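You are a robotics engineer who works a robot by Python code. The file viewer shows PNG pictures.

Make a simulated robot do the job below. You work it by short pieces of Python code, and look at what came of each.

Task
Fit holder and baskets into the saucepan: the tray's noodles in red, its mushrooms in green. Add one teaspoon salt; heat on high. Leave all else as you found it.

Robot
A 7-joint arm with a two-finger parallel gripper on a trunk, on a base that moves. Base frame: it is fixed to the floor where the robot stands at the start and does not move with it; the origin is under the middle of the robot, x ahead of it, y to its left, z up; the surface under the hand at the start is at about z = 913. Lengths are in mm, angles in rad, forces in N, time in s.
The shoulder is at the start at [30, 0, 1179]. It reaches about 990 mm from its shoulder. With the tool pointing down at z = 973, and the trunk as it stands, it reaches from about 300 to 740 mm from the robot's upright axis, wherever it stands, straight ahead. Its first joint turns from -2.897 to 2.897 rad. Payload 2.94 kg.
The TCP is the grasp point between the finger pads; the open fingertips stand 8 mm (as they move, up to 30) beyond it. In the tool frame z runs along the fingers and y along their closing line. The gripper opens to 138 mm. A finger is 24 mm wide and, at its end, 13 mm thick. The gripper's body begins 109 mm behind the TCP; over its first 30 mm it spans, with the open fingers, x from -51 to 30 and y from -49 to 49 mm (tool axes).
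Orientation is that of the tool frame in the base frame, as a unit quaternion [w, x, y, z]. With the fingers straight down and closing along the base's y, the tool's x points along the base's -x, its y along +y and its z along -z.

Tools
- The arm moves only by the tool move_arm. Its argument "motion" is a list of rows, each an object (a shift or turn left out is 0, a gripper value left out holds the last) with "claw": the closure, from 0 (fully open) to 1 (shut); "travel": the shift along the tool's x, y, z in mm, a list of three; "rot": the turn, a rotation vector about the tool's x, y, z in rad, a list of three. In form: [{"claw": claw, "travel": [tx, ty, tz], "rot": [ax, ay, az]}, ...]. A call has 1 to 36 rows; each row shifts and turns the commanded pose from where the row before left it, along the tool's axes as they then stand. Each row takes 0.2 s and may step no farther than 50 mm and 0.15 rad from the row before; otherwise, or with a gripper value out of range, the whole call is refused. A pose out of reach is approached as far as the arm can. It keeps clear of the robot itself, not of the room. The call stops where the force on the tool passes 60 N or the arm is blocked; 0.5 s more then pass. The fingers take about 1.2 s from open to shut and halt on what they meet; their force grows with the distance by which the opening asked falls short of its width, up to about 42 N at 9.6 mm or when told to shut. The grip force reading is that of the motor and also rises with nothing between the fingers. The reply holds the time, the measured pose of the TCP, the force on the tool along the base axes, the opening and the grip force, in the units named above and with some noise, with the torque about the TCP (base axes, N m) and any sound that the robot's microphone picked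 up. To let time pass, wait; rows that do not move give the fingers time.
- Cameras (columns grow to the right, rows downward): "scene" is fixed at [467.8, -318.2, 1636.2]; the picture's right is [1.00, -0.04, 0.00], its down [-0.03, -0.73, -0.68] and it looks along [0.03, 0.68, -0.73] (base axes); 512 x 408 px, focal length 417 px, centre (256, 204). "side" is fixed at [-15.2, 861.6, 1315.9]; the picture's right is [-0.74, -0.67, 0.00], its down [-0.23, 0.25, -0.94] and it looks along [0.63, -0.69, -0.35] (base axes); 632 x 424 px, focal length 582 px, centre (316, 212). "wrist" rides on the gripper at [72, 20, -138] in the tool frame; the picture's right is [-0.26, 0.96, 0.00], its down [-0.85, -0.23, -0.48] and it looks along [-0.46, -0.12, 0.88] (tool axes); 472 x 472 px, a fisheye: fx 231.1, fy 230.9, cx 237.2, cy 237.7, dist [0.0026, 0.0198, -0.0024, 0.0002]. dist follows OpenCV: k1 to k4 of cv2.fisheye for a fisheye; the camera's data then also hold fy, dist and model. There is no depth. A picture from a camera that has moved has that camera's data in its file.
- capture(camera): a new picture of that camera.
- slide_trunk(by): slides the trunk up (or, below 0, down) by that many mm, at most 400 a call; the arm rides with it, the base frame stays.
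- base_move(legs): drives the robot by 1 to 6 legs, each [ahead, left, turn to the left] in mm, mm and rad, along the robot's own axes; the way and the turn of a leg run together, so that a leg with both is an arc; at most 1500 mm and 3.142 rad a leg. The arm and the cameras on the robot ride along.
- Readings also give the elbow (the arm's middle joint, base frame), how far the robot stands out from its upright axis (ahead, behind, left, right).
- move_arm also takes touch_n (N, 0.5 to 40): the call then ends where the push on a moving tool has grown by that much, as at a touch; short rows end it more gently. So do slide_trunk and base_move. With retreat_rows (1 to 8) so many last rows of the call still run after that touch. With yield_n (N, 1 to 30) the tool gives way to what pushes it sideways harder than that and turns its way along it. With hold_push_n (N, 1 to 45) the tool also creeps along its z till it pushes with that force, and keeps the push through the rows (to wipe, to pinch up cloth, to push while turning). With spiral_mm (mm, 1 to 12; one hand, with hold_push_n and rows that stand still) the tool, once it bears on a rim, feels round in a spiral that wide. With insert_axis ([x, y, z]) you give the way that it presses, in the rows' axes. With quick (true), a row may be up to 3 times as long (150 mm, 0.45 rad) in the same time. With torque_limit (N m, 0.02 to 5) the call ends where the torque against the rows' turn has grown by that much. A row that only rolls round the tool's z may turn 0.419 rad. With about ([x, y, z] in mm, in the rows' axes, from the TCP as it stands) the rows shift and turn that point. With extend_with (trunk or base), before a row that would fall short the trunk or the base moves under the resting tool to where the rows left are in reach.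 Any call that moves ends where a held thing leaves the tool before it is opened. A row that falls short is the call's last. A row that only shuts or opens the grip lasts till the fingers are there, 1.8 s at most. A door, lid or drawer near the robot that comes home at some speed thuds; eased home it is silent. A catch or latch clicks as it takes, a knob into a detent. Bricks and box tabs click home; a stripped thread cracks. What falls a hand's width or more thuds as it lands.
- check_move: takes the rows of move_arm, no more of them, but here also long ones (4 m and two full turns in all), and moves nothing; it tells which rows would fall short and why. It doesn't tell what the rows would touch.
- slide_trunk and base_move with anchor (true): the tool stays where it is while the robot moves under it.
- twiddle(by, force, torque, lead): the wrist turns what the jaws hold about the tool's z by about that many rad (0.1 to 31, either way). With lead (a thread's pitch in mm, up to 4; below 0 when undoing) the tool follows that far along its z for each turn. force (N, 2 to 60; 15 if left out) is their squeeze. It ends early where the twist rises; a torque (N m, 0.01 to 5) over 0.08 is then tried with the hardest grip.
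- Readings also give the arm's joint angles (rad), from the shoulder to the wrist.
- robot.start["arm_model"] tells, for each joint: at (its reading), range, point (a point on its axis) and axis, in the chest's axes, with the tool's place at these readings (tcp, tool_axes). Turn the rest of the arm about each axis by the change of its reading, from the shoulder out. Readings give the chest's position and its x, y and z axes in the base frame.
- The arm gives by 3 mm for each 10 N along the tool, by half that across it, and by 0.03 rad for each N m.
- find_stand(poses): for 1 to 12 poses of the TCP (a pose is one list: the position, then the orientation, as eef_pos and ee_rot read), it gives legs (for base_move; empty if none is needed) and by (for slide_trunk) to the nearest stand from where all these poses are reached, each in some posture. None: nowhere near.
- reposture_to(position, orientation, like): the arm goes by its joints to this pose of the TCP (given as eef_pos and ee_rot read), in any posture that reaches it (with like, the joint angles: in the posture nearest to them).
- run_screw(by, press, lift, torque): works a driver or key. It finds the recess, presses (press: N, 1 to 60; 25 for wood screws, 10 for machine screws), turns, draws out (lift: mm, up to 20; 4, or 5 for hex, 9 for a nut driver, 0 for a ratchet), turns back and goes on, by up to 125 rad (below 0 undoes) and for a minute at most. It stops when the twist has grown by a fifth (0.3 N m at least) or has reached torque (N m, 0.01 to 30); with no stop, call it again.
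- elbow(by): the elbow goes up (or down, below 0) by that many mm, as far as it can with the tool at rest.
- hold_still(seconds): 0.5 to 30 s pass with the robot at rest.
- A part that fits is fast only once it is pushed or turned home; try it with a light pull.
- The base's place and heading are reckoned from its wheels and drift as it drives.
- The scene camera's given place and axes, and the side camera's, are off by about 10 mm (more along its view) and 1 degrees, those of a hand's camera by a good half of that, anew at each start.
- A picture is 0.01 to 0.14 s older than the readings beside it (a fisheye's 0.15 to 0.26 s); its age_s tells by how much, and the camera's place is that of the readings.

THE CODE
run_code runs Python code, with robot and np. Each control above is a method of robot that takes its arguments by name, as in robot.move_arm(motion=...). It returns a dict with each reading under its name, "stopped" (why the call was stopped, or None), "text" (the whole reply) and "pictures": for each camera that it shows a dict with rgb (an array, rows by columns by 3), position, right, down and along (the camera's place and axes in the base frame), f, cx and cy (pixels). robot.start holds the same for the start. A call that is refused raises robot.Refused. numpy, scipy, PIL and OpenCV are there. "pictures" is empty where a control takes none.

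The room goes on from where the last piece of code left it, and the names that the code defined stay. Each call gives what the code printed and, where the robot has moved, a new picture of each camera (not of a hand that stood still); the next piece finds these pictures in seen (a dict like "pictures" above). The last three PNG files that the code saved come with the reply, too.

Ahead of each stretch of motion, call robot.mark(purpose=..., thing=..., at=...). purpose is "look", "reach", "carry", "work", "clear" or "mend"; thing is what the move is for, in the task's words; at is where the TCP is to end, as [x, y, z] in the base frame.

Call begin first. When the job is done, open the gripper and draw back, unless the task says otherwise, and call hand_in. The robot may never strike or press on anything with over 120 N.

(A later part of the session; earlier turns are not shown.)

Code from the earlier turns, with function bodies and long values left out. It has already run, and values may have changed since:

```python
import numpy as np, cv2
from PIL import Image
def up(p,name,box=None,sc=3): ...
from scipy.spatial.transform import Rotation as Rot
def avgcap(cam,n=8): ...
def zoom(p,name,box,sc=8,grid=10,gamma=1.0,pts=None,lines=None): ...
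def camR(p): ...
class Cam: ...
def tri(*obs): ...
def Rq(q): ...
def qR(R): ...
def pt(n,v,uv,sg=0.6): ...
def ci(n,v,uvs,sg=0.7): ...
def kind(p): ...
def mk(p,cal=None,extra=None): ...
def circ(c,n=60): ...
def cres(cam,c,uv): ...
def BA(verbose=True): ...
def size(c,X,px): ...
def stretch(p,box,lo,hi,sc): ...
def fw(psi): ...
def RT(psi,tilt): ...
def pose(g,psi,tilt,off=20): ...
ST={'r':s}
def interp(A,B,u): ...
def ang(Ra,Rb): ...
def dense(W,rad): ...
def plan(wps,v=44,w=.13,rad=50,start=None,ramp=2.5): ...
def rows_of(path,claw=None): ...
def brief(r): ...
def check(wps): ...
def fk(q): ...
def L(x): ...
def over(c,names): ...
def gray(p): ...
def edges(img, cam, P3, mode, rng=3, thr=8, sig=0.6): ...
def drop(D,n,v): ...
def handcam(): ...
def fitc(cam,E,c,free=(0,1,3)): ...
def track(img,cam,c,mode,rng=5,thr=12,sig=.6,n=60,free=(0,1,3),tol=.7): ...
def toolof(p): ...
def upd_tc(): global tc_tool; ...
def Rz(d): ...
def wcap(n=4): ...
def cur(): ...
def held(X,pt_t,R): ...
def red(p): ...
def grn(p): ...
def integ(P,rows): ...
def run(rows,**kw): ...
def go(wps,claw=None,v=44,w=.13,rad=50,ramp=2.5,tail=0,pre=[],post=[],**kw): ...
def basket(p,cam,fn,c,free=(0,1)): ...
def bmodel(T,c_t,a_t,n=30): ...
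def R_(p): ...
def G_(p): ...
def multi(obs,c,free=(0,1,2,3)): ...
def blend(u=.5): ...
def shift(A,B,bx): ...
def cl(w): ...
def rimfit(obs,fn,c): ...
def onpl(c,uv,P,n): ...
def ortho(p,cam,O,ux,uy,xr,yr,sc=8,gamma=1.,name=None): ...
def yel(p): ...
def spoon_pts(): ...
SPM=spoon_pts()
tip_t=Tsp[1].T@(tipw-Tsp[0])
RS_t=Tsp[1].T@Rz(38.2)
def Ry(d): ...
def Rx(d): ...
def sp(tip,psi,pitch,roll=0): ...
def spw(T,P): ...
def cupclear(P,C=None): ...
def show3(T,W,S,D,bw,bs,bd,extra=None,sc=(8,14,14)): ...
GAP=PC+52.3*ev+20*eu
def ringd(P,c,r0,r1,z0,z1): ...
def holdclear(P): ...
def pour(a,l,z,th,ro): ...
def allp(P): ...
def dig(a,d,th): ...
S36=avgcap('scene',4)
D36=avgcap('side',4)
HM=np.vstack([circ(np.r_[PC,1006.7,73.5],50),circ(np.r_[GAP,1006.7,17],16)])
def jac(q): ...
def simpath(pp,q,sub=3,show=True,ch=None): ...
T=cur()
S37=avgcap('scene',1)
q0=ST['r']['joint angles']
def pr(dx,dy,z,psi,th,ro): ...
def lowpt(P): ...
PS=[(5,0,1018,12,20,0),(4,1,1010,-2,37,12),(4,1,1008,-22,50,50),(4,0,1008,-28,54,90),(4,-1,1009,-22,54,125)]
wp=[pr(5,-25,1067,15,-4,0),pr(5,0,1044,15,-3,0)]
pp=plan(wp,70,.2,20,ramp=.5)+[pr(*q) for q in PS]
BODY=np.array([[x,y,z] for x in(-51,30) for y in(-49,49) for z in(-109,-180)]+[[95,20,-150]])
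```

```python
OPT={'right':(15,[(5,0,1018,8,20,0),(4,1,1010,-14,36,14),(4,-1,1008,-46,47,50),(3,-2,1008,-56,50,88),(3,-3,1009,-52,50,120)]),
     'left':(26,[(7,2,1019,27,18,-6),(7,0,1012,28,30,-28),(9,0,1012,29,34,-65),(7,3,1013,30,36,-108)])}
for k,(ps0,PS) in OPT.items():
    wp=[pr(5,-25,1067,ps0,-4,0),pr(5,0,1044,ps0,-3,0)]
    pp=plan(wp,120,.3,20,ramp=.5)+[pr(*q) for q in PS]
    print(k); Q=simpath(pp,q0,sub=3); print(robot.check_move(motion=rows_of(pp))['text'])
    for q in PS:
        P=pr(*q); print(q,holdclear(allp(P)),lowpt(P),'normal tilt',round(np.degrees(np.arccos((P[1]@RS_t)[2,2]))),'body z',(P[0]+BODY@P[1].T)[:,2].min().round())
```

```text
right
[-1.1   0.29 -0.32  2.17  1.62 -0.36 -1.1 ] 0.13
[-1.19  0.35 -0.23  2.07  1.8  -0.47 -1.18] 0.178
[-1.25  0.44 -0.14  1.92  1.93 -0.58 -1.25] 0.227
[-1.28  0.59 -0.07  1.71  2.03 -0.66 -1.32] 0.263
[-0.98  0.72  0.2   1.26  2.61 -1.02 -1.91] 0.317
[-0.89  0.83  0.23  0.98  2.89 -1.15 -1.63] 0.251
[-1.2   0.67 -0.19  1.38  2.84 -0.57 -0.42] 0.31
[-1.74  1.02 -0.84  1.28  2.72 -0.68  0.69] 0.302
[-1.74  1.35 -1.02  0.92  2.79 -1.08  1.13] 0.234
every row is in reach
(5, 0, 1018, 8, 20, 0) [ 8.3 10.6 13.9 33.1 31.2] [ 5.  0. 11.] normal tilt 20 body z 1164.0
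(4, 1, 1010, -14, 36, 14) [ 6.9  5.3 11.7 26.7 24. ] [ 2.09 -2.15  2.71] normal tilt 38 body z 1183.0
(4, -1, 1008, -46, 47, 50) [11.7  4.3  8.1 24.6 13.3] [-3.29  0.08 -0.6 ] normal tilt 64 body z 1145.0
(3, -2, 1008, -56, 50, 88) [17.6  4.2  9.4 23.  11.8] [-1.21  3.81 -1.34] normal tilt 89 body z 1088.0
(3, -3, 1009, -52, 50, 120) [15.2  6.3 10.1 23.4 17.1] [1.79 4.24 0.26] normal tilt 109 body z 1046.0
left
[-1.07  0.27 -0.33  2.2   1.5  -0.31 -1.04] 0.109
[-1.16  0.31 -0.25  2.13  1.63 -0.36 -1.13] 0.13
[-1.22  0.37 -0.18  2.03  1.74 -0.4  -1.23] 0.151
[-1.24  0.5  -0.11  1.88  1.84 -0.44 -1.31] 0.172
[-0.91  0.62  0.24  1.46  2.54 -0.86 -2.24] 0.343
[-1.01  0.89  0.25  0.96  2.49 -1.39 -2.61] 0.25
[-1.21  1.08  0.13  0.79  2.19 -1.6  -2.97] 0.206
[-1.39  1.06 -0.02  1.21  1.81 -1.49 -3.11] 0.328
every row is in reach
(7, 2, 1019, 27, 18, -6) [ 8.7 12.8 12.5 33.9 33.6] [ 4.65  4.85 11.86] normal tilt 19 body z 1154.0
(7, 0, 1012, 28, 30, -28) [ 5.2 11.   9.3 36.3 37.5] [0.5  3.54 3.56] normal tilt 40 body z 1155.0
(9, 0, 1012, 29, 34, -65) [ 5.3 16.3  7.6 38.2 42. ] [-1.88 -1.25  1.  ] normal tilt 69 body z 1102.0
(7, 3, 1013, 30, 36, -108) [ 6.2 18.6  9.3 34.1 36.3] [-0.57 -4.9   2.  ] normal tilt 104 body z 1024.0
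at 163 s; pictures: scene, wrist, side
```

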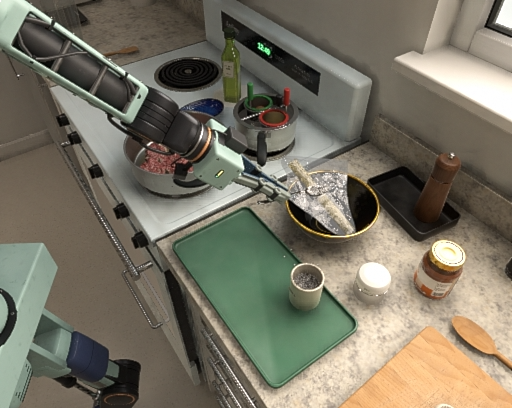

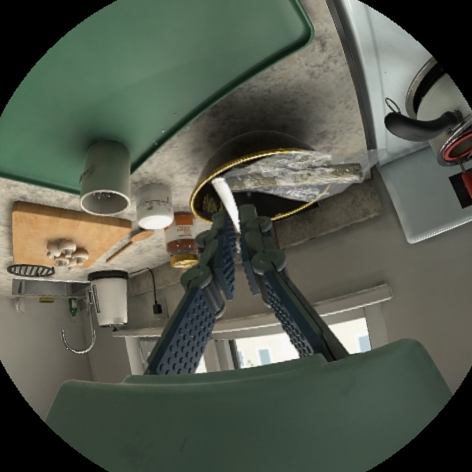

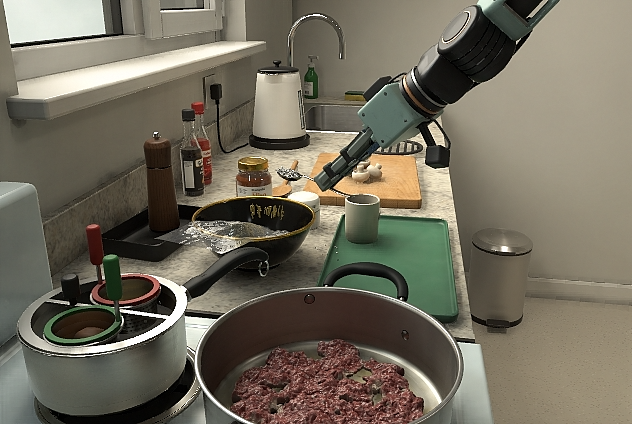

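```python
wp=[pr(8,-22,1066,25,-4,0),pr(8,2,1040,26,-3,0)]
r=go(wp,v=14,w=.03,rad=18,ramp=5)
W38=wcap(1); T=cur(); S38=avgcap('scene',2); D38=avgcap('side',2); print(T[0]+T[1]@tip_t)
show3(T,W38,S38,D38,(150,130,330,300),(220,85,285,140),(115,230,235,330),HM,(6,16,10))
Image.fromarray(stretch(D38,(135,245,205,300),0,255,16)).save('a.png')
```

```text
{'stopped': None, 'clock': 172.5, 'eef_pos': [397.0, 516.0, 1055.6], 'force': [-0.1, 0.8, -0.3], 'moment': [-0.06, -0.01, 0.01], 'width': 7.0, 'grasp_force': 42.1, 'joint angles': [-1.225, 0.511, -0.099, 1.871, 1.824, -0.436, -1.288], 'trunk travel left (down, up)': [-400.0, 54.0]}
  EXTRA ["joints allow a turn about the tool's z of: [5.061, -1.745]", 'stops so far: 1']
  rows 28 err [-1.03  0.38  0.57] [ 0.18  0.09 -0.02]
[ 493.85  561.99 1040.1 ]
at 173 s; pictures: scene, wrist, side, b.png, c.png, a.png
```

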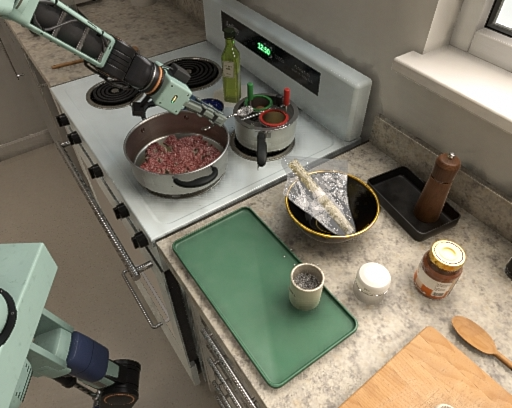

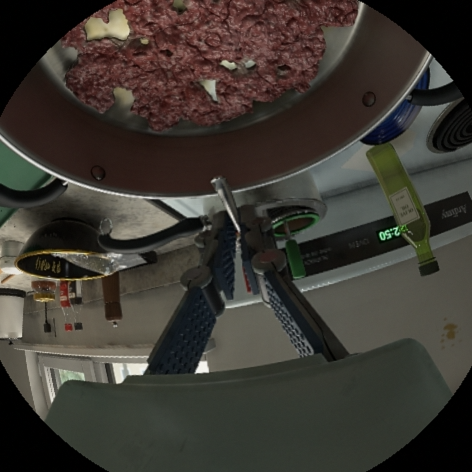

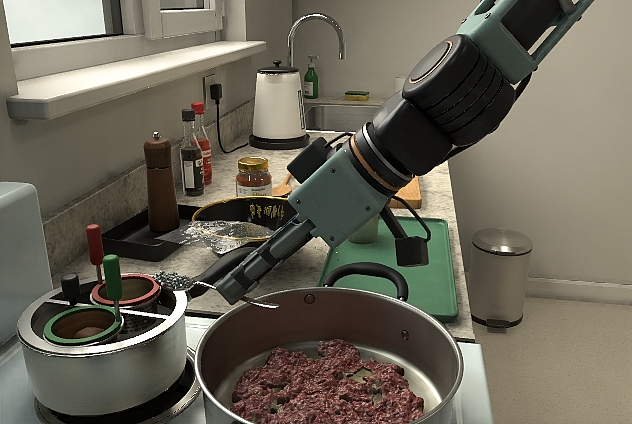

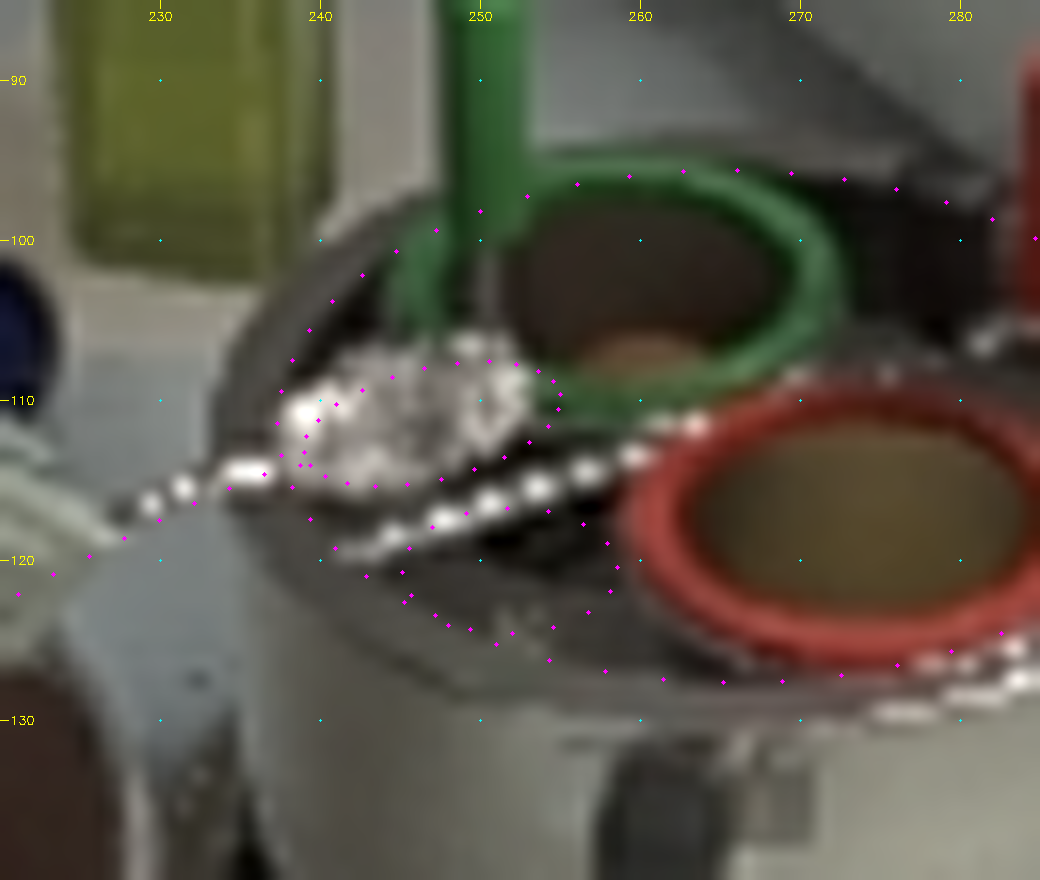

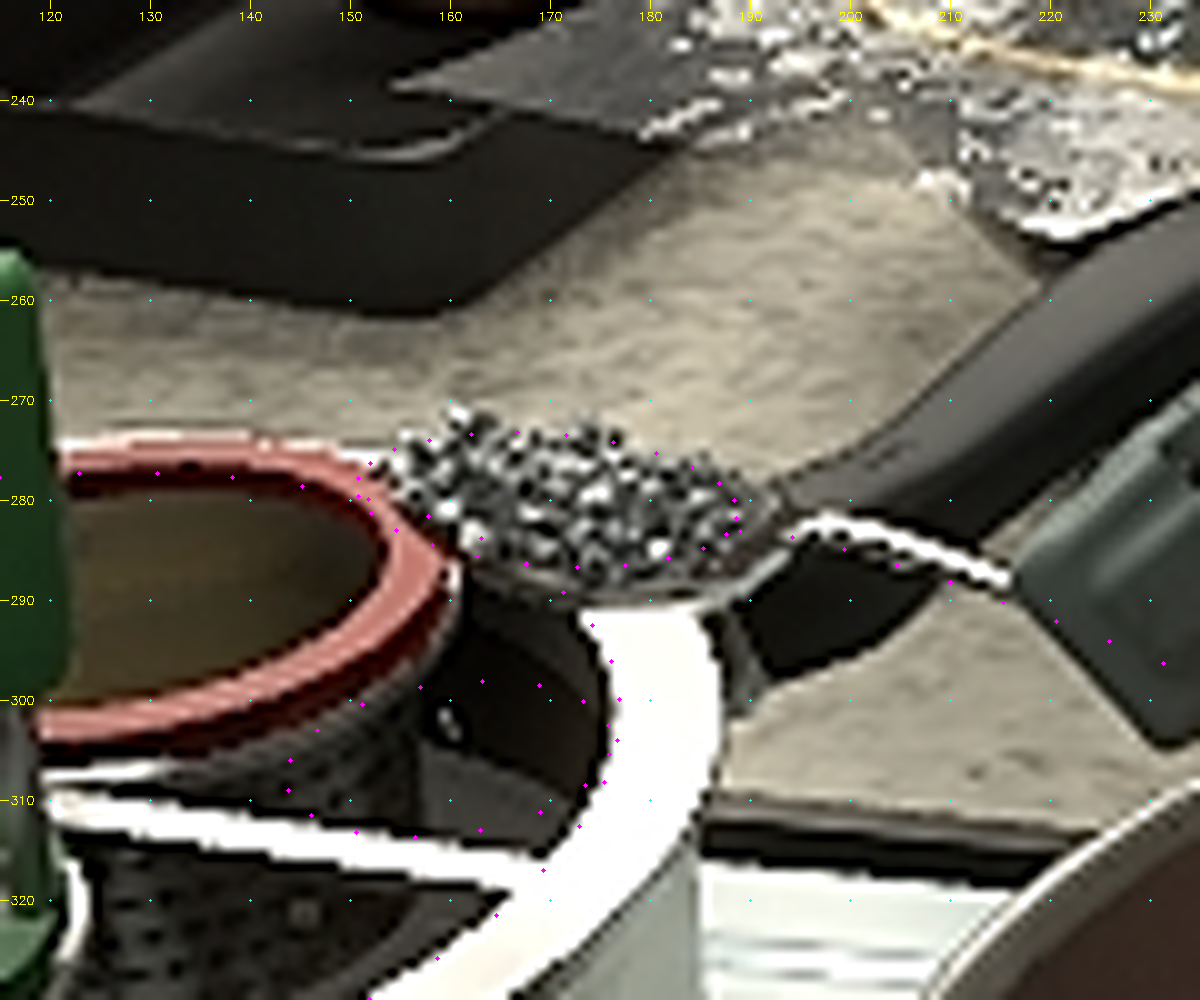

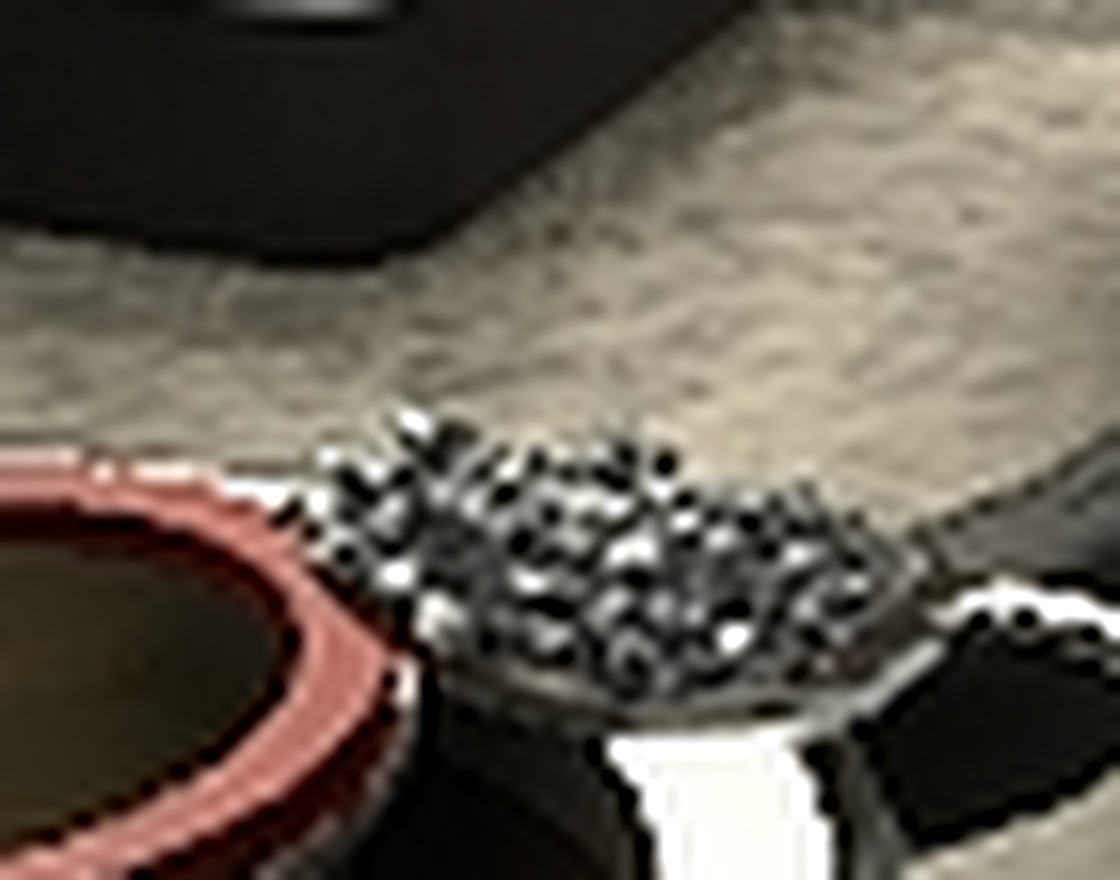

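```python
blend(); PO=np.array([2.5,.5,-1.])
def pr(dx,dy,z,psi,th,ro): return sp(np.r_[GAP,z]+[dx,dy,0]+PO,psi,th,ro)
wp=[pr(7,2,1022,26,7,0),pr(7,2,1016,27,18,-3),pr(6,1,1012,28,29,-14),pr(7,0,1011,28,32,-36)]
for P in wp: print(holdclear(allp(P)-PO))
robot.mark(purpose='work',thing='salt',at=L(pr(7,3,1013,30,36,-108)[0]))
r=go(wp,v=7,w=.06,rad=10,ramp=2,touch_n=3)
W39=wcap(1); T=cur(); S39=avgcap('scene',1); D39=avgcap('side',1); print(T[0]+T[1]@tip_t)
show3(T,W39,S39,D39,(150,130,330,300),(220,85,285,140),(115,245,225,335),HM,(6,16,10))
Image.fromarray(stretch(D39,(125,260,205,330),0,200,15)).save('a.png')
```

```text
cmd-meas rot [0.25 0.25 0.01] pos [-0.73 -0.42  0.33]
[ 7.8 12.8 13.4 34.6 33.3]
[ 5.8 10.8 10.7 33.3 33.5]
[ 5.5 10.  10.2 34.6 35.2]
[ 4.9 10.9  9.  37.1 38.4]
{'stopped': None, 'clock': 177.8, 'eef_pos': [417.9, 535.2, 1081.7], 'force': [0.3, -0.1, -0.3], 'moment': [0.01, 0.01, -0.01], 'width': 7.0, 'grasp_force': 41.7, 'joint angles': [-1.016, 0.986, 0.344, 0.817, 2.339, -1.531, -2.688], 'trunk travel left (down, up)': [-400.0, 54.0]}
  EXTRA ["joints allow a turn about the tool's z of: [5.76, -0.349]", 'stops so far: 1']
  rows 20 err [-0.46  1.66  1.36] [ 0.18 -0.35  0.09]
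[ 496.92  562.61 1012.33]
at 178 s; pictures: scene, wrist, side, b.png, c.png, a.png
```

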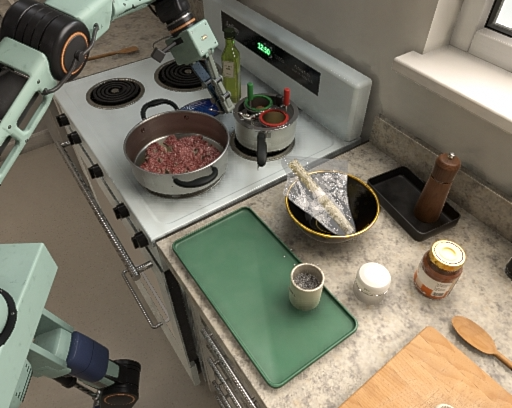

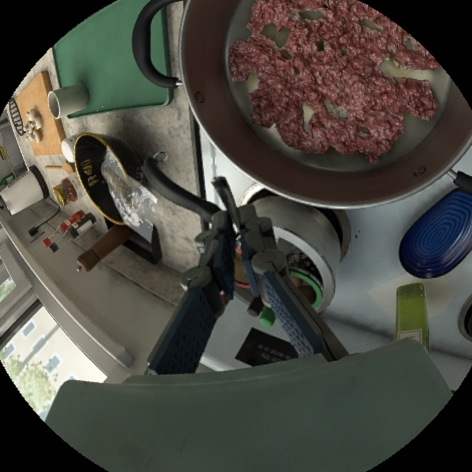

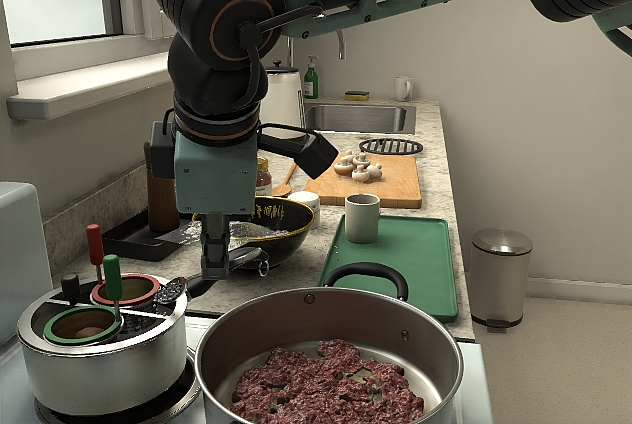

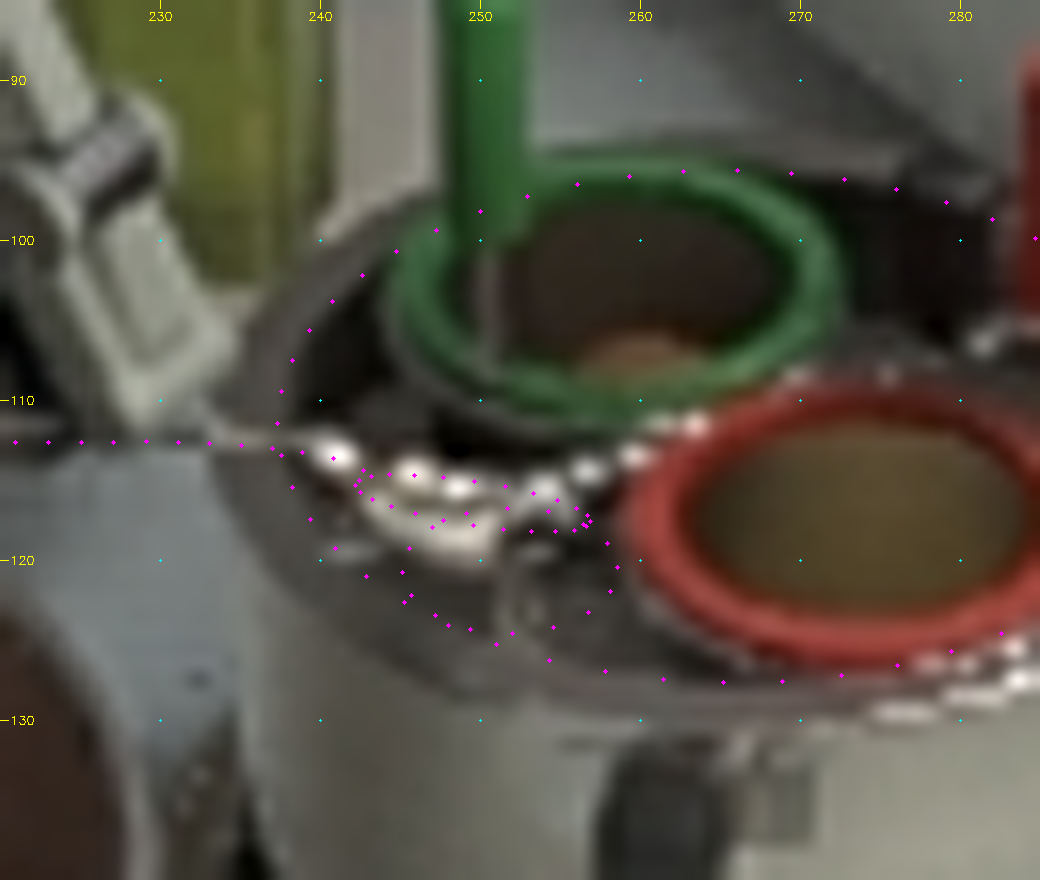

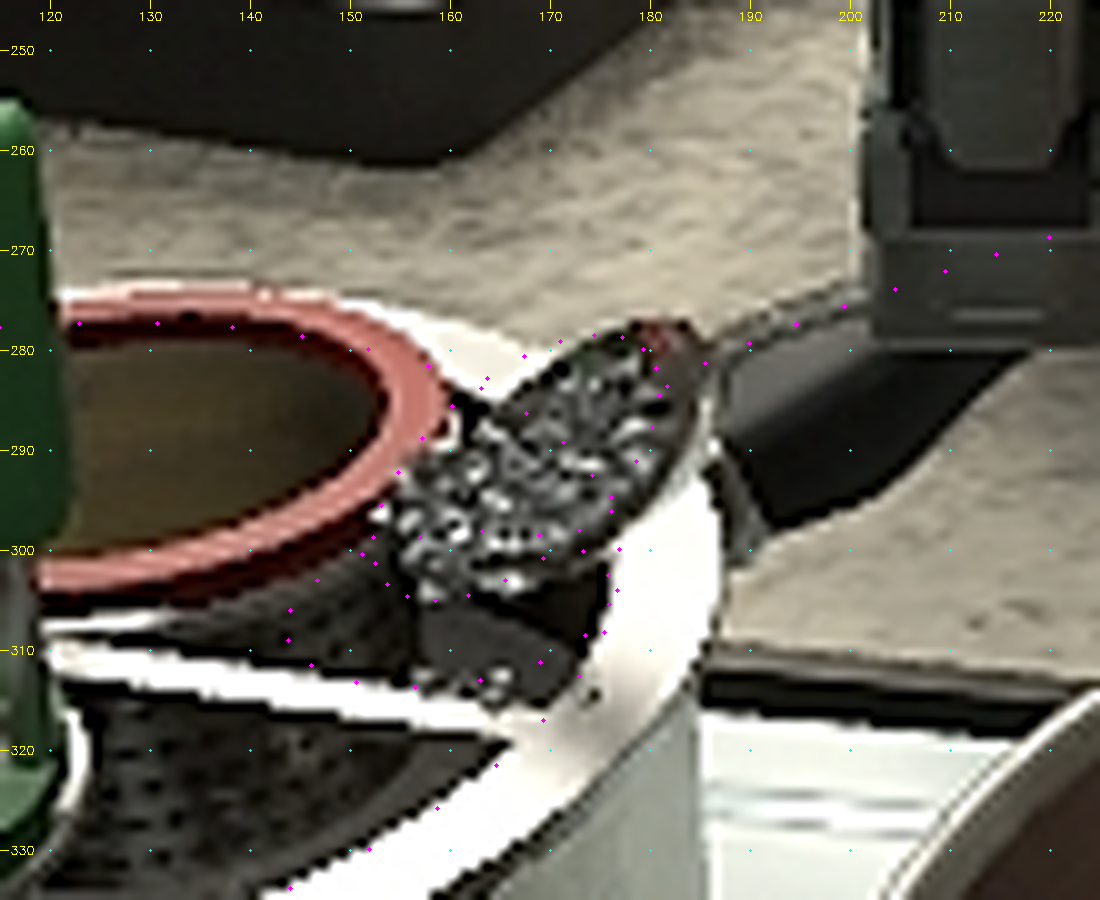

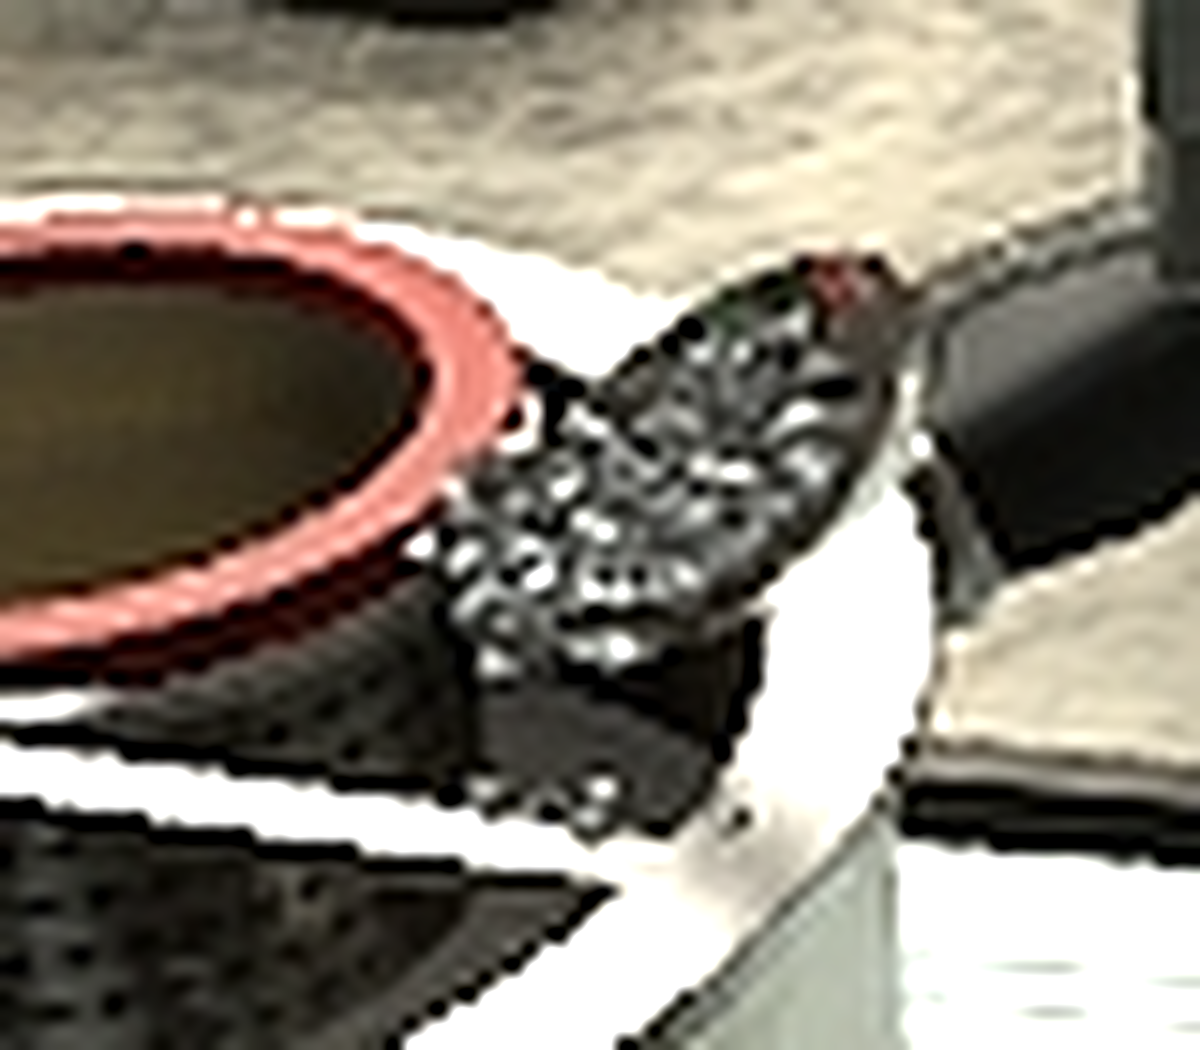

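```python
blend()
wp=[pr(9,-2,1010,28.5,33,-44),pr(9.5,-1.5,1010,29,35,-62),pr(8.5,0,1011,30,37,-85),pr(7.5,2,1011,31,39,-110)]
for P in wp: print(holdclear(allp(P)-PO),lowpt(P)-PO,(P[0]+BODY@P[1].T)[:,2].min().round())
pp=plan(wp,7,.06,10,ramp=2); print(len(pp),robot.check_move(motion=rows_of(pp))['text'])
r=go(wp,v=7,w=.06,rad=10,ramp=2,touch_n=3)
W40=wcap(1); T=cur(); S40=avgcap('scene',1); D40=avgcap('side',2); print(T[0]+T[1]@tip_t)
show3(T,W40,S40,D40,(150,130,330,300),(220,85,285,140),(115,245,225,335),HM,(6,16,10))
Image.fromarray(stretch(D40,(125,260,205,330),0,200,15)).save('b.png')
```

```text
cmd-meas rot [ 0.05 -0.49  0.1 ] pos [0.2  1.59 1.64]
[ 3.7 13.9  7.2 39.3 41.6] [2.2  0.04 0.45] 1139.0
[ 3.8 16.9  6.5 39.6 43.4] [-1.54 -2.31 -0.63] 1107.0
[ 4.3 20.5  7.7 37.7 42.5] [-1.33 -4.68 -0.17] 1065.0
[ 5.2 18.8  8.3 34.1 36.9] [ 0.13 -6.38  0.64] 1027.0
26 would fall short: row 15 (row 15: joint 7 at its end (1 is at the shoulder); short by 1.0 mm and 0.052 rad; another posture of the arm reaches the last pose; with extend_with the robot looks for a place from which the rows are in reach)
{'stopped': None, 'clock': 187.3, 'eef_pos': [417.5, 526.3, 1080.2], 'force': [0.3, -0.9, -0.5], 'moment': [0.0, 0.01, -0.02], 'width': 7.0, 'grasp_force': 41.7, 'joint angles': [-1.058, 1.094, 0.546, 1.058, 1.604, -1.735, -3.009], 'trunk travel left (down, up)': [-400.0, 54.0]}
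  EXTRA ["joints allow a turn about the tool's z of: [5.934, 0.0]", 'stops so far: 1']
  rows 25 err [ 5.63 -8.04  9.01] [ 17.23   5.85 -13.67]
[ 502.97  553.28 1017.82]
at 188 s; pictures: scene, wrist, side, a.png, c.png, b.png
```

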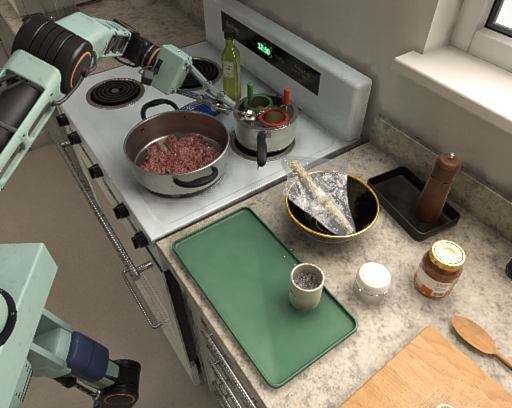

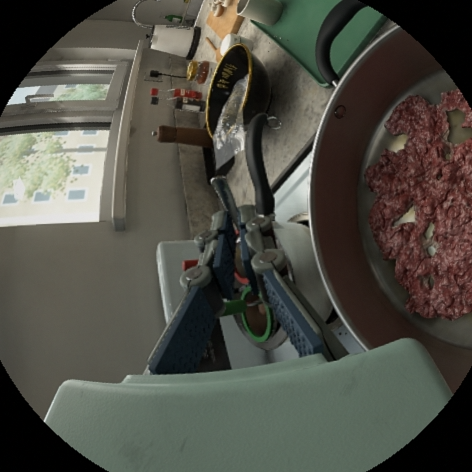

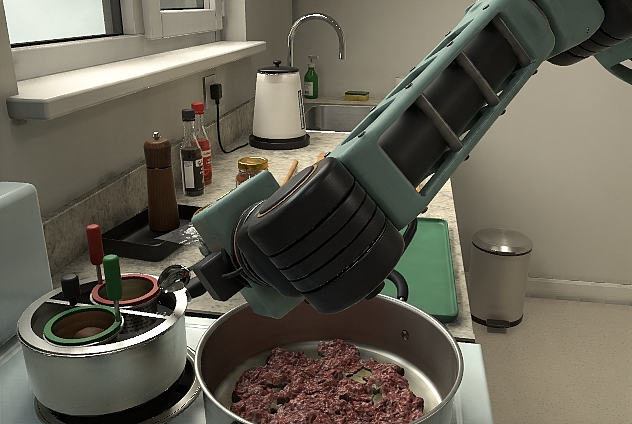

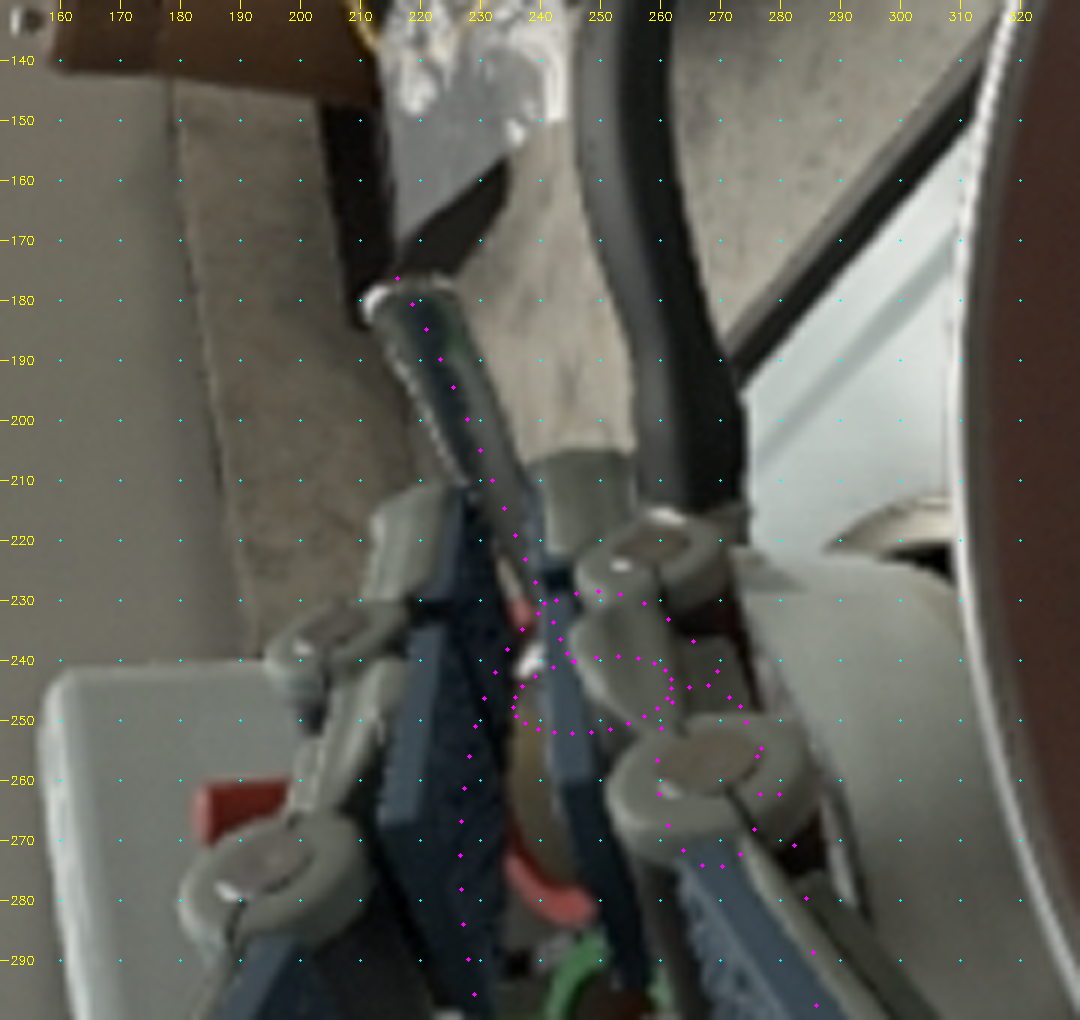

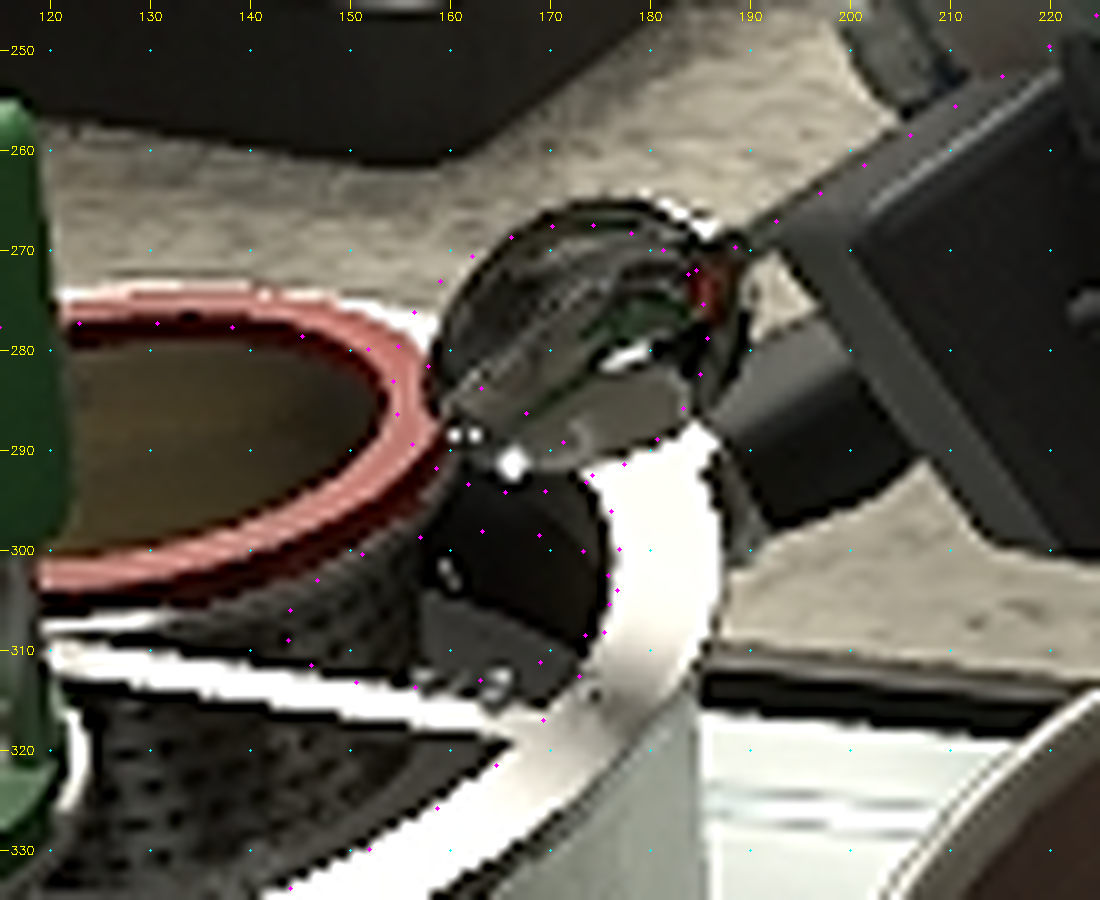

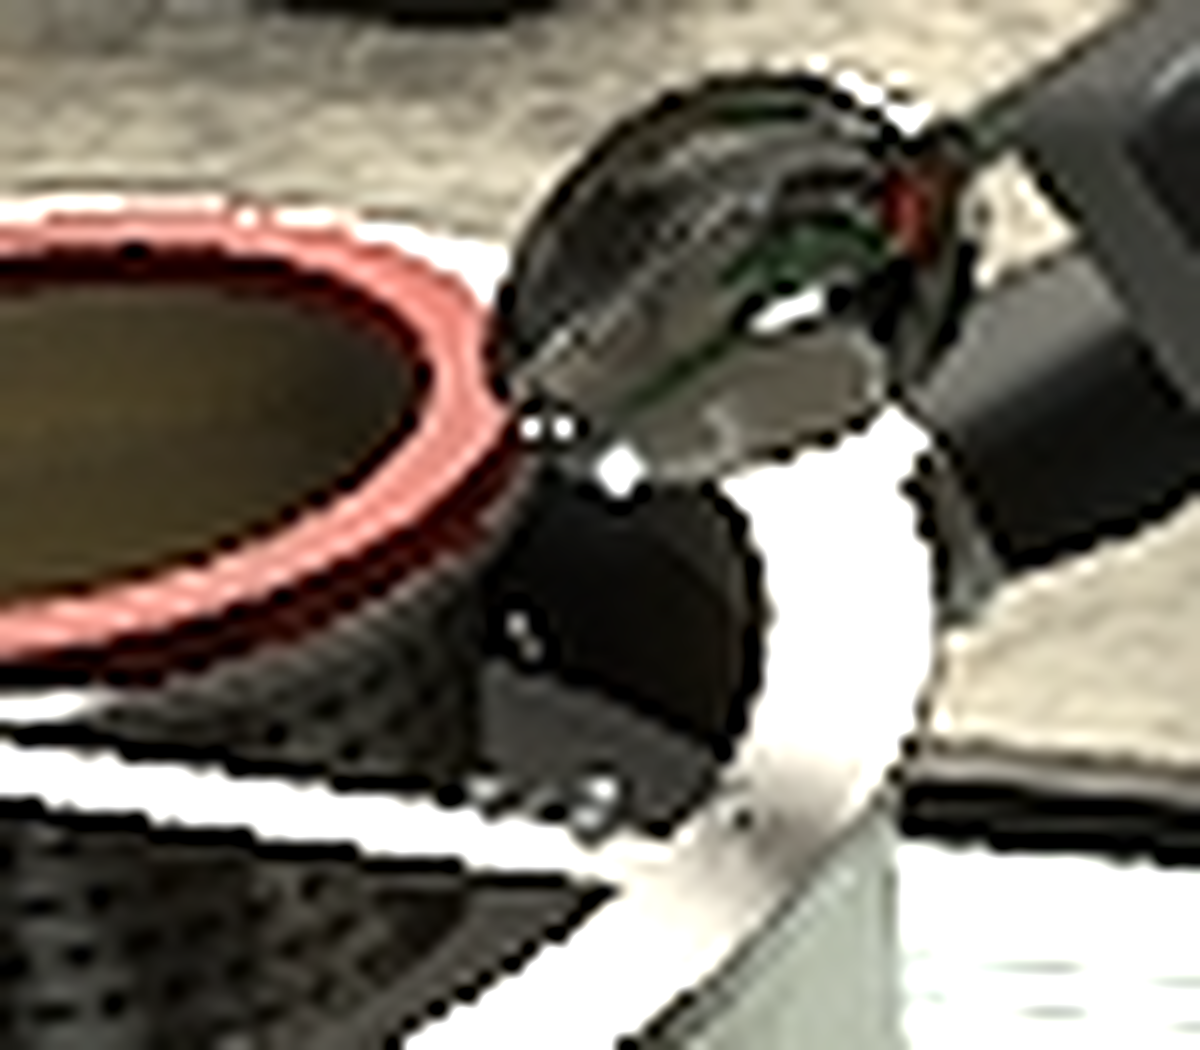

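```python
print(ST['r']['text'])
print(robot.check_move(motion=[{'travel':[0,0,0]}])['text'])
print(robot.check_move(motion=[{'rot':[0,0,.2]}])['text'])
print(np.degrees(Rot.from_matrix(T[1]@RS_t).as_euler('ZYX')))
S40=avgcap('scene',3)
Image.fromarray(np.hstack([stretch(S,(215,95,305,200),0,220,8) for S in(S36,S40)])).save('a.png')
Image.fromarray(np.hstack([stretch(S,(110,280,230,424),0,220,6) for S in(D36,D40)])).save('b.png')
```

```text
clock: 187.3
eef_pos: [417.5, 526.3, 1080.2]
ee_rot: [-0.185, 0.607, -0.58, 0.511]
force: [0.3, -0.9, -0.5]
moment: [0.0, 0.01, -0.02]
width: 7.0
grasp_force: 41.7
joint angles: [-1.058, 1.094, 0.546, 1.058, 1.604, -1.735, -3.009]
elbow: [178.3, 298.8, 1321.1]
joints allow a turn about the tool's z of: [5.934, 0.0]
trunk travel left (down, up): [-400.0, 54.0]
robot x, y, heading: [3.0, 0.4, -0.006]
stands out: [451.0, 283.0, 683.0, 283.0]
chest position: [-0.9, 0.1, 1180.0]
chest axes: [[1.0, 0.0, 0.0001], [0.0, 1.0, 0.0], [-0.0001, 0.0, 1.0]]
stops so far: 1
every row is in reach
every row is in reach
[ 30.73  35.28 -87.76]
at 192 s; pictures: scene, wrist, side, a.png, b.png
```

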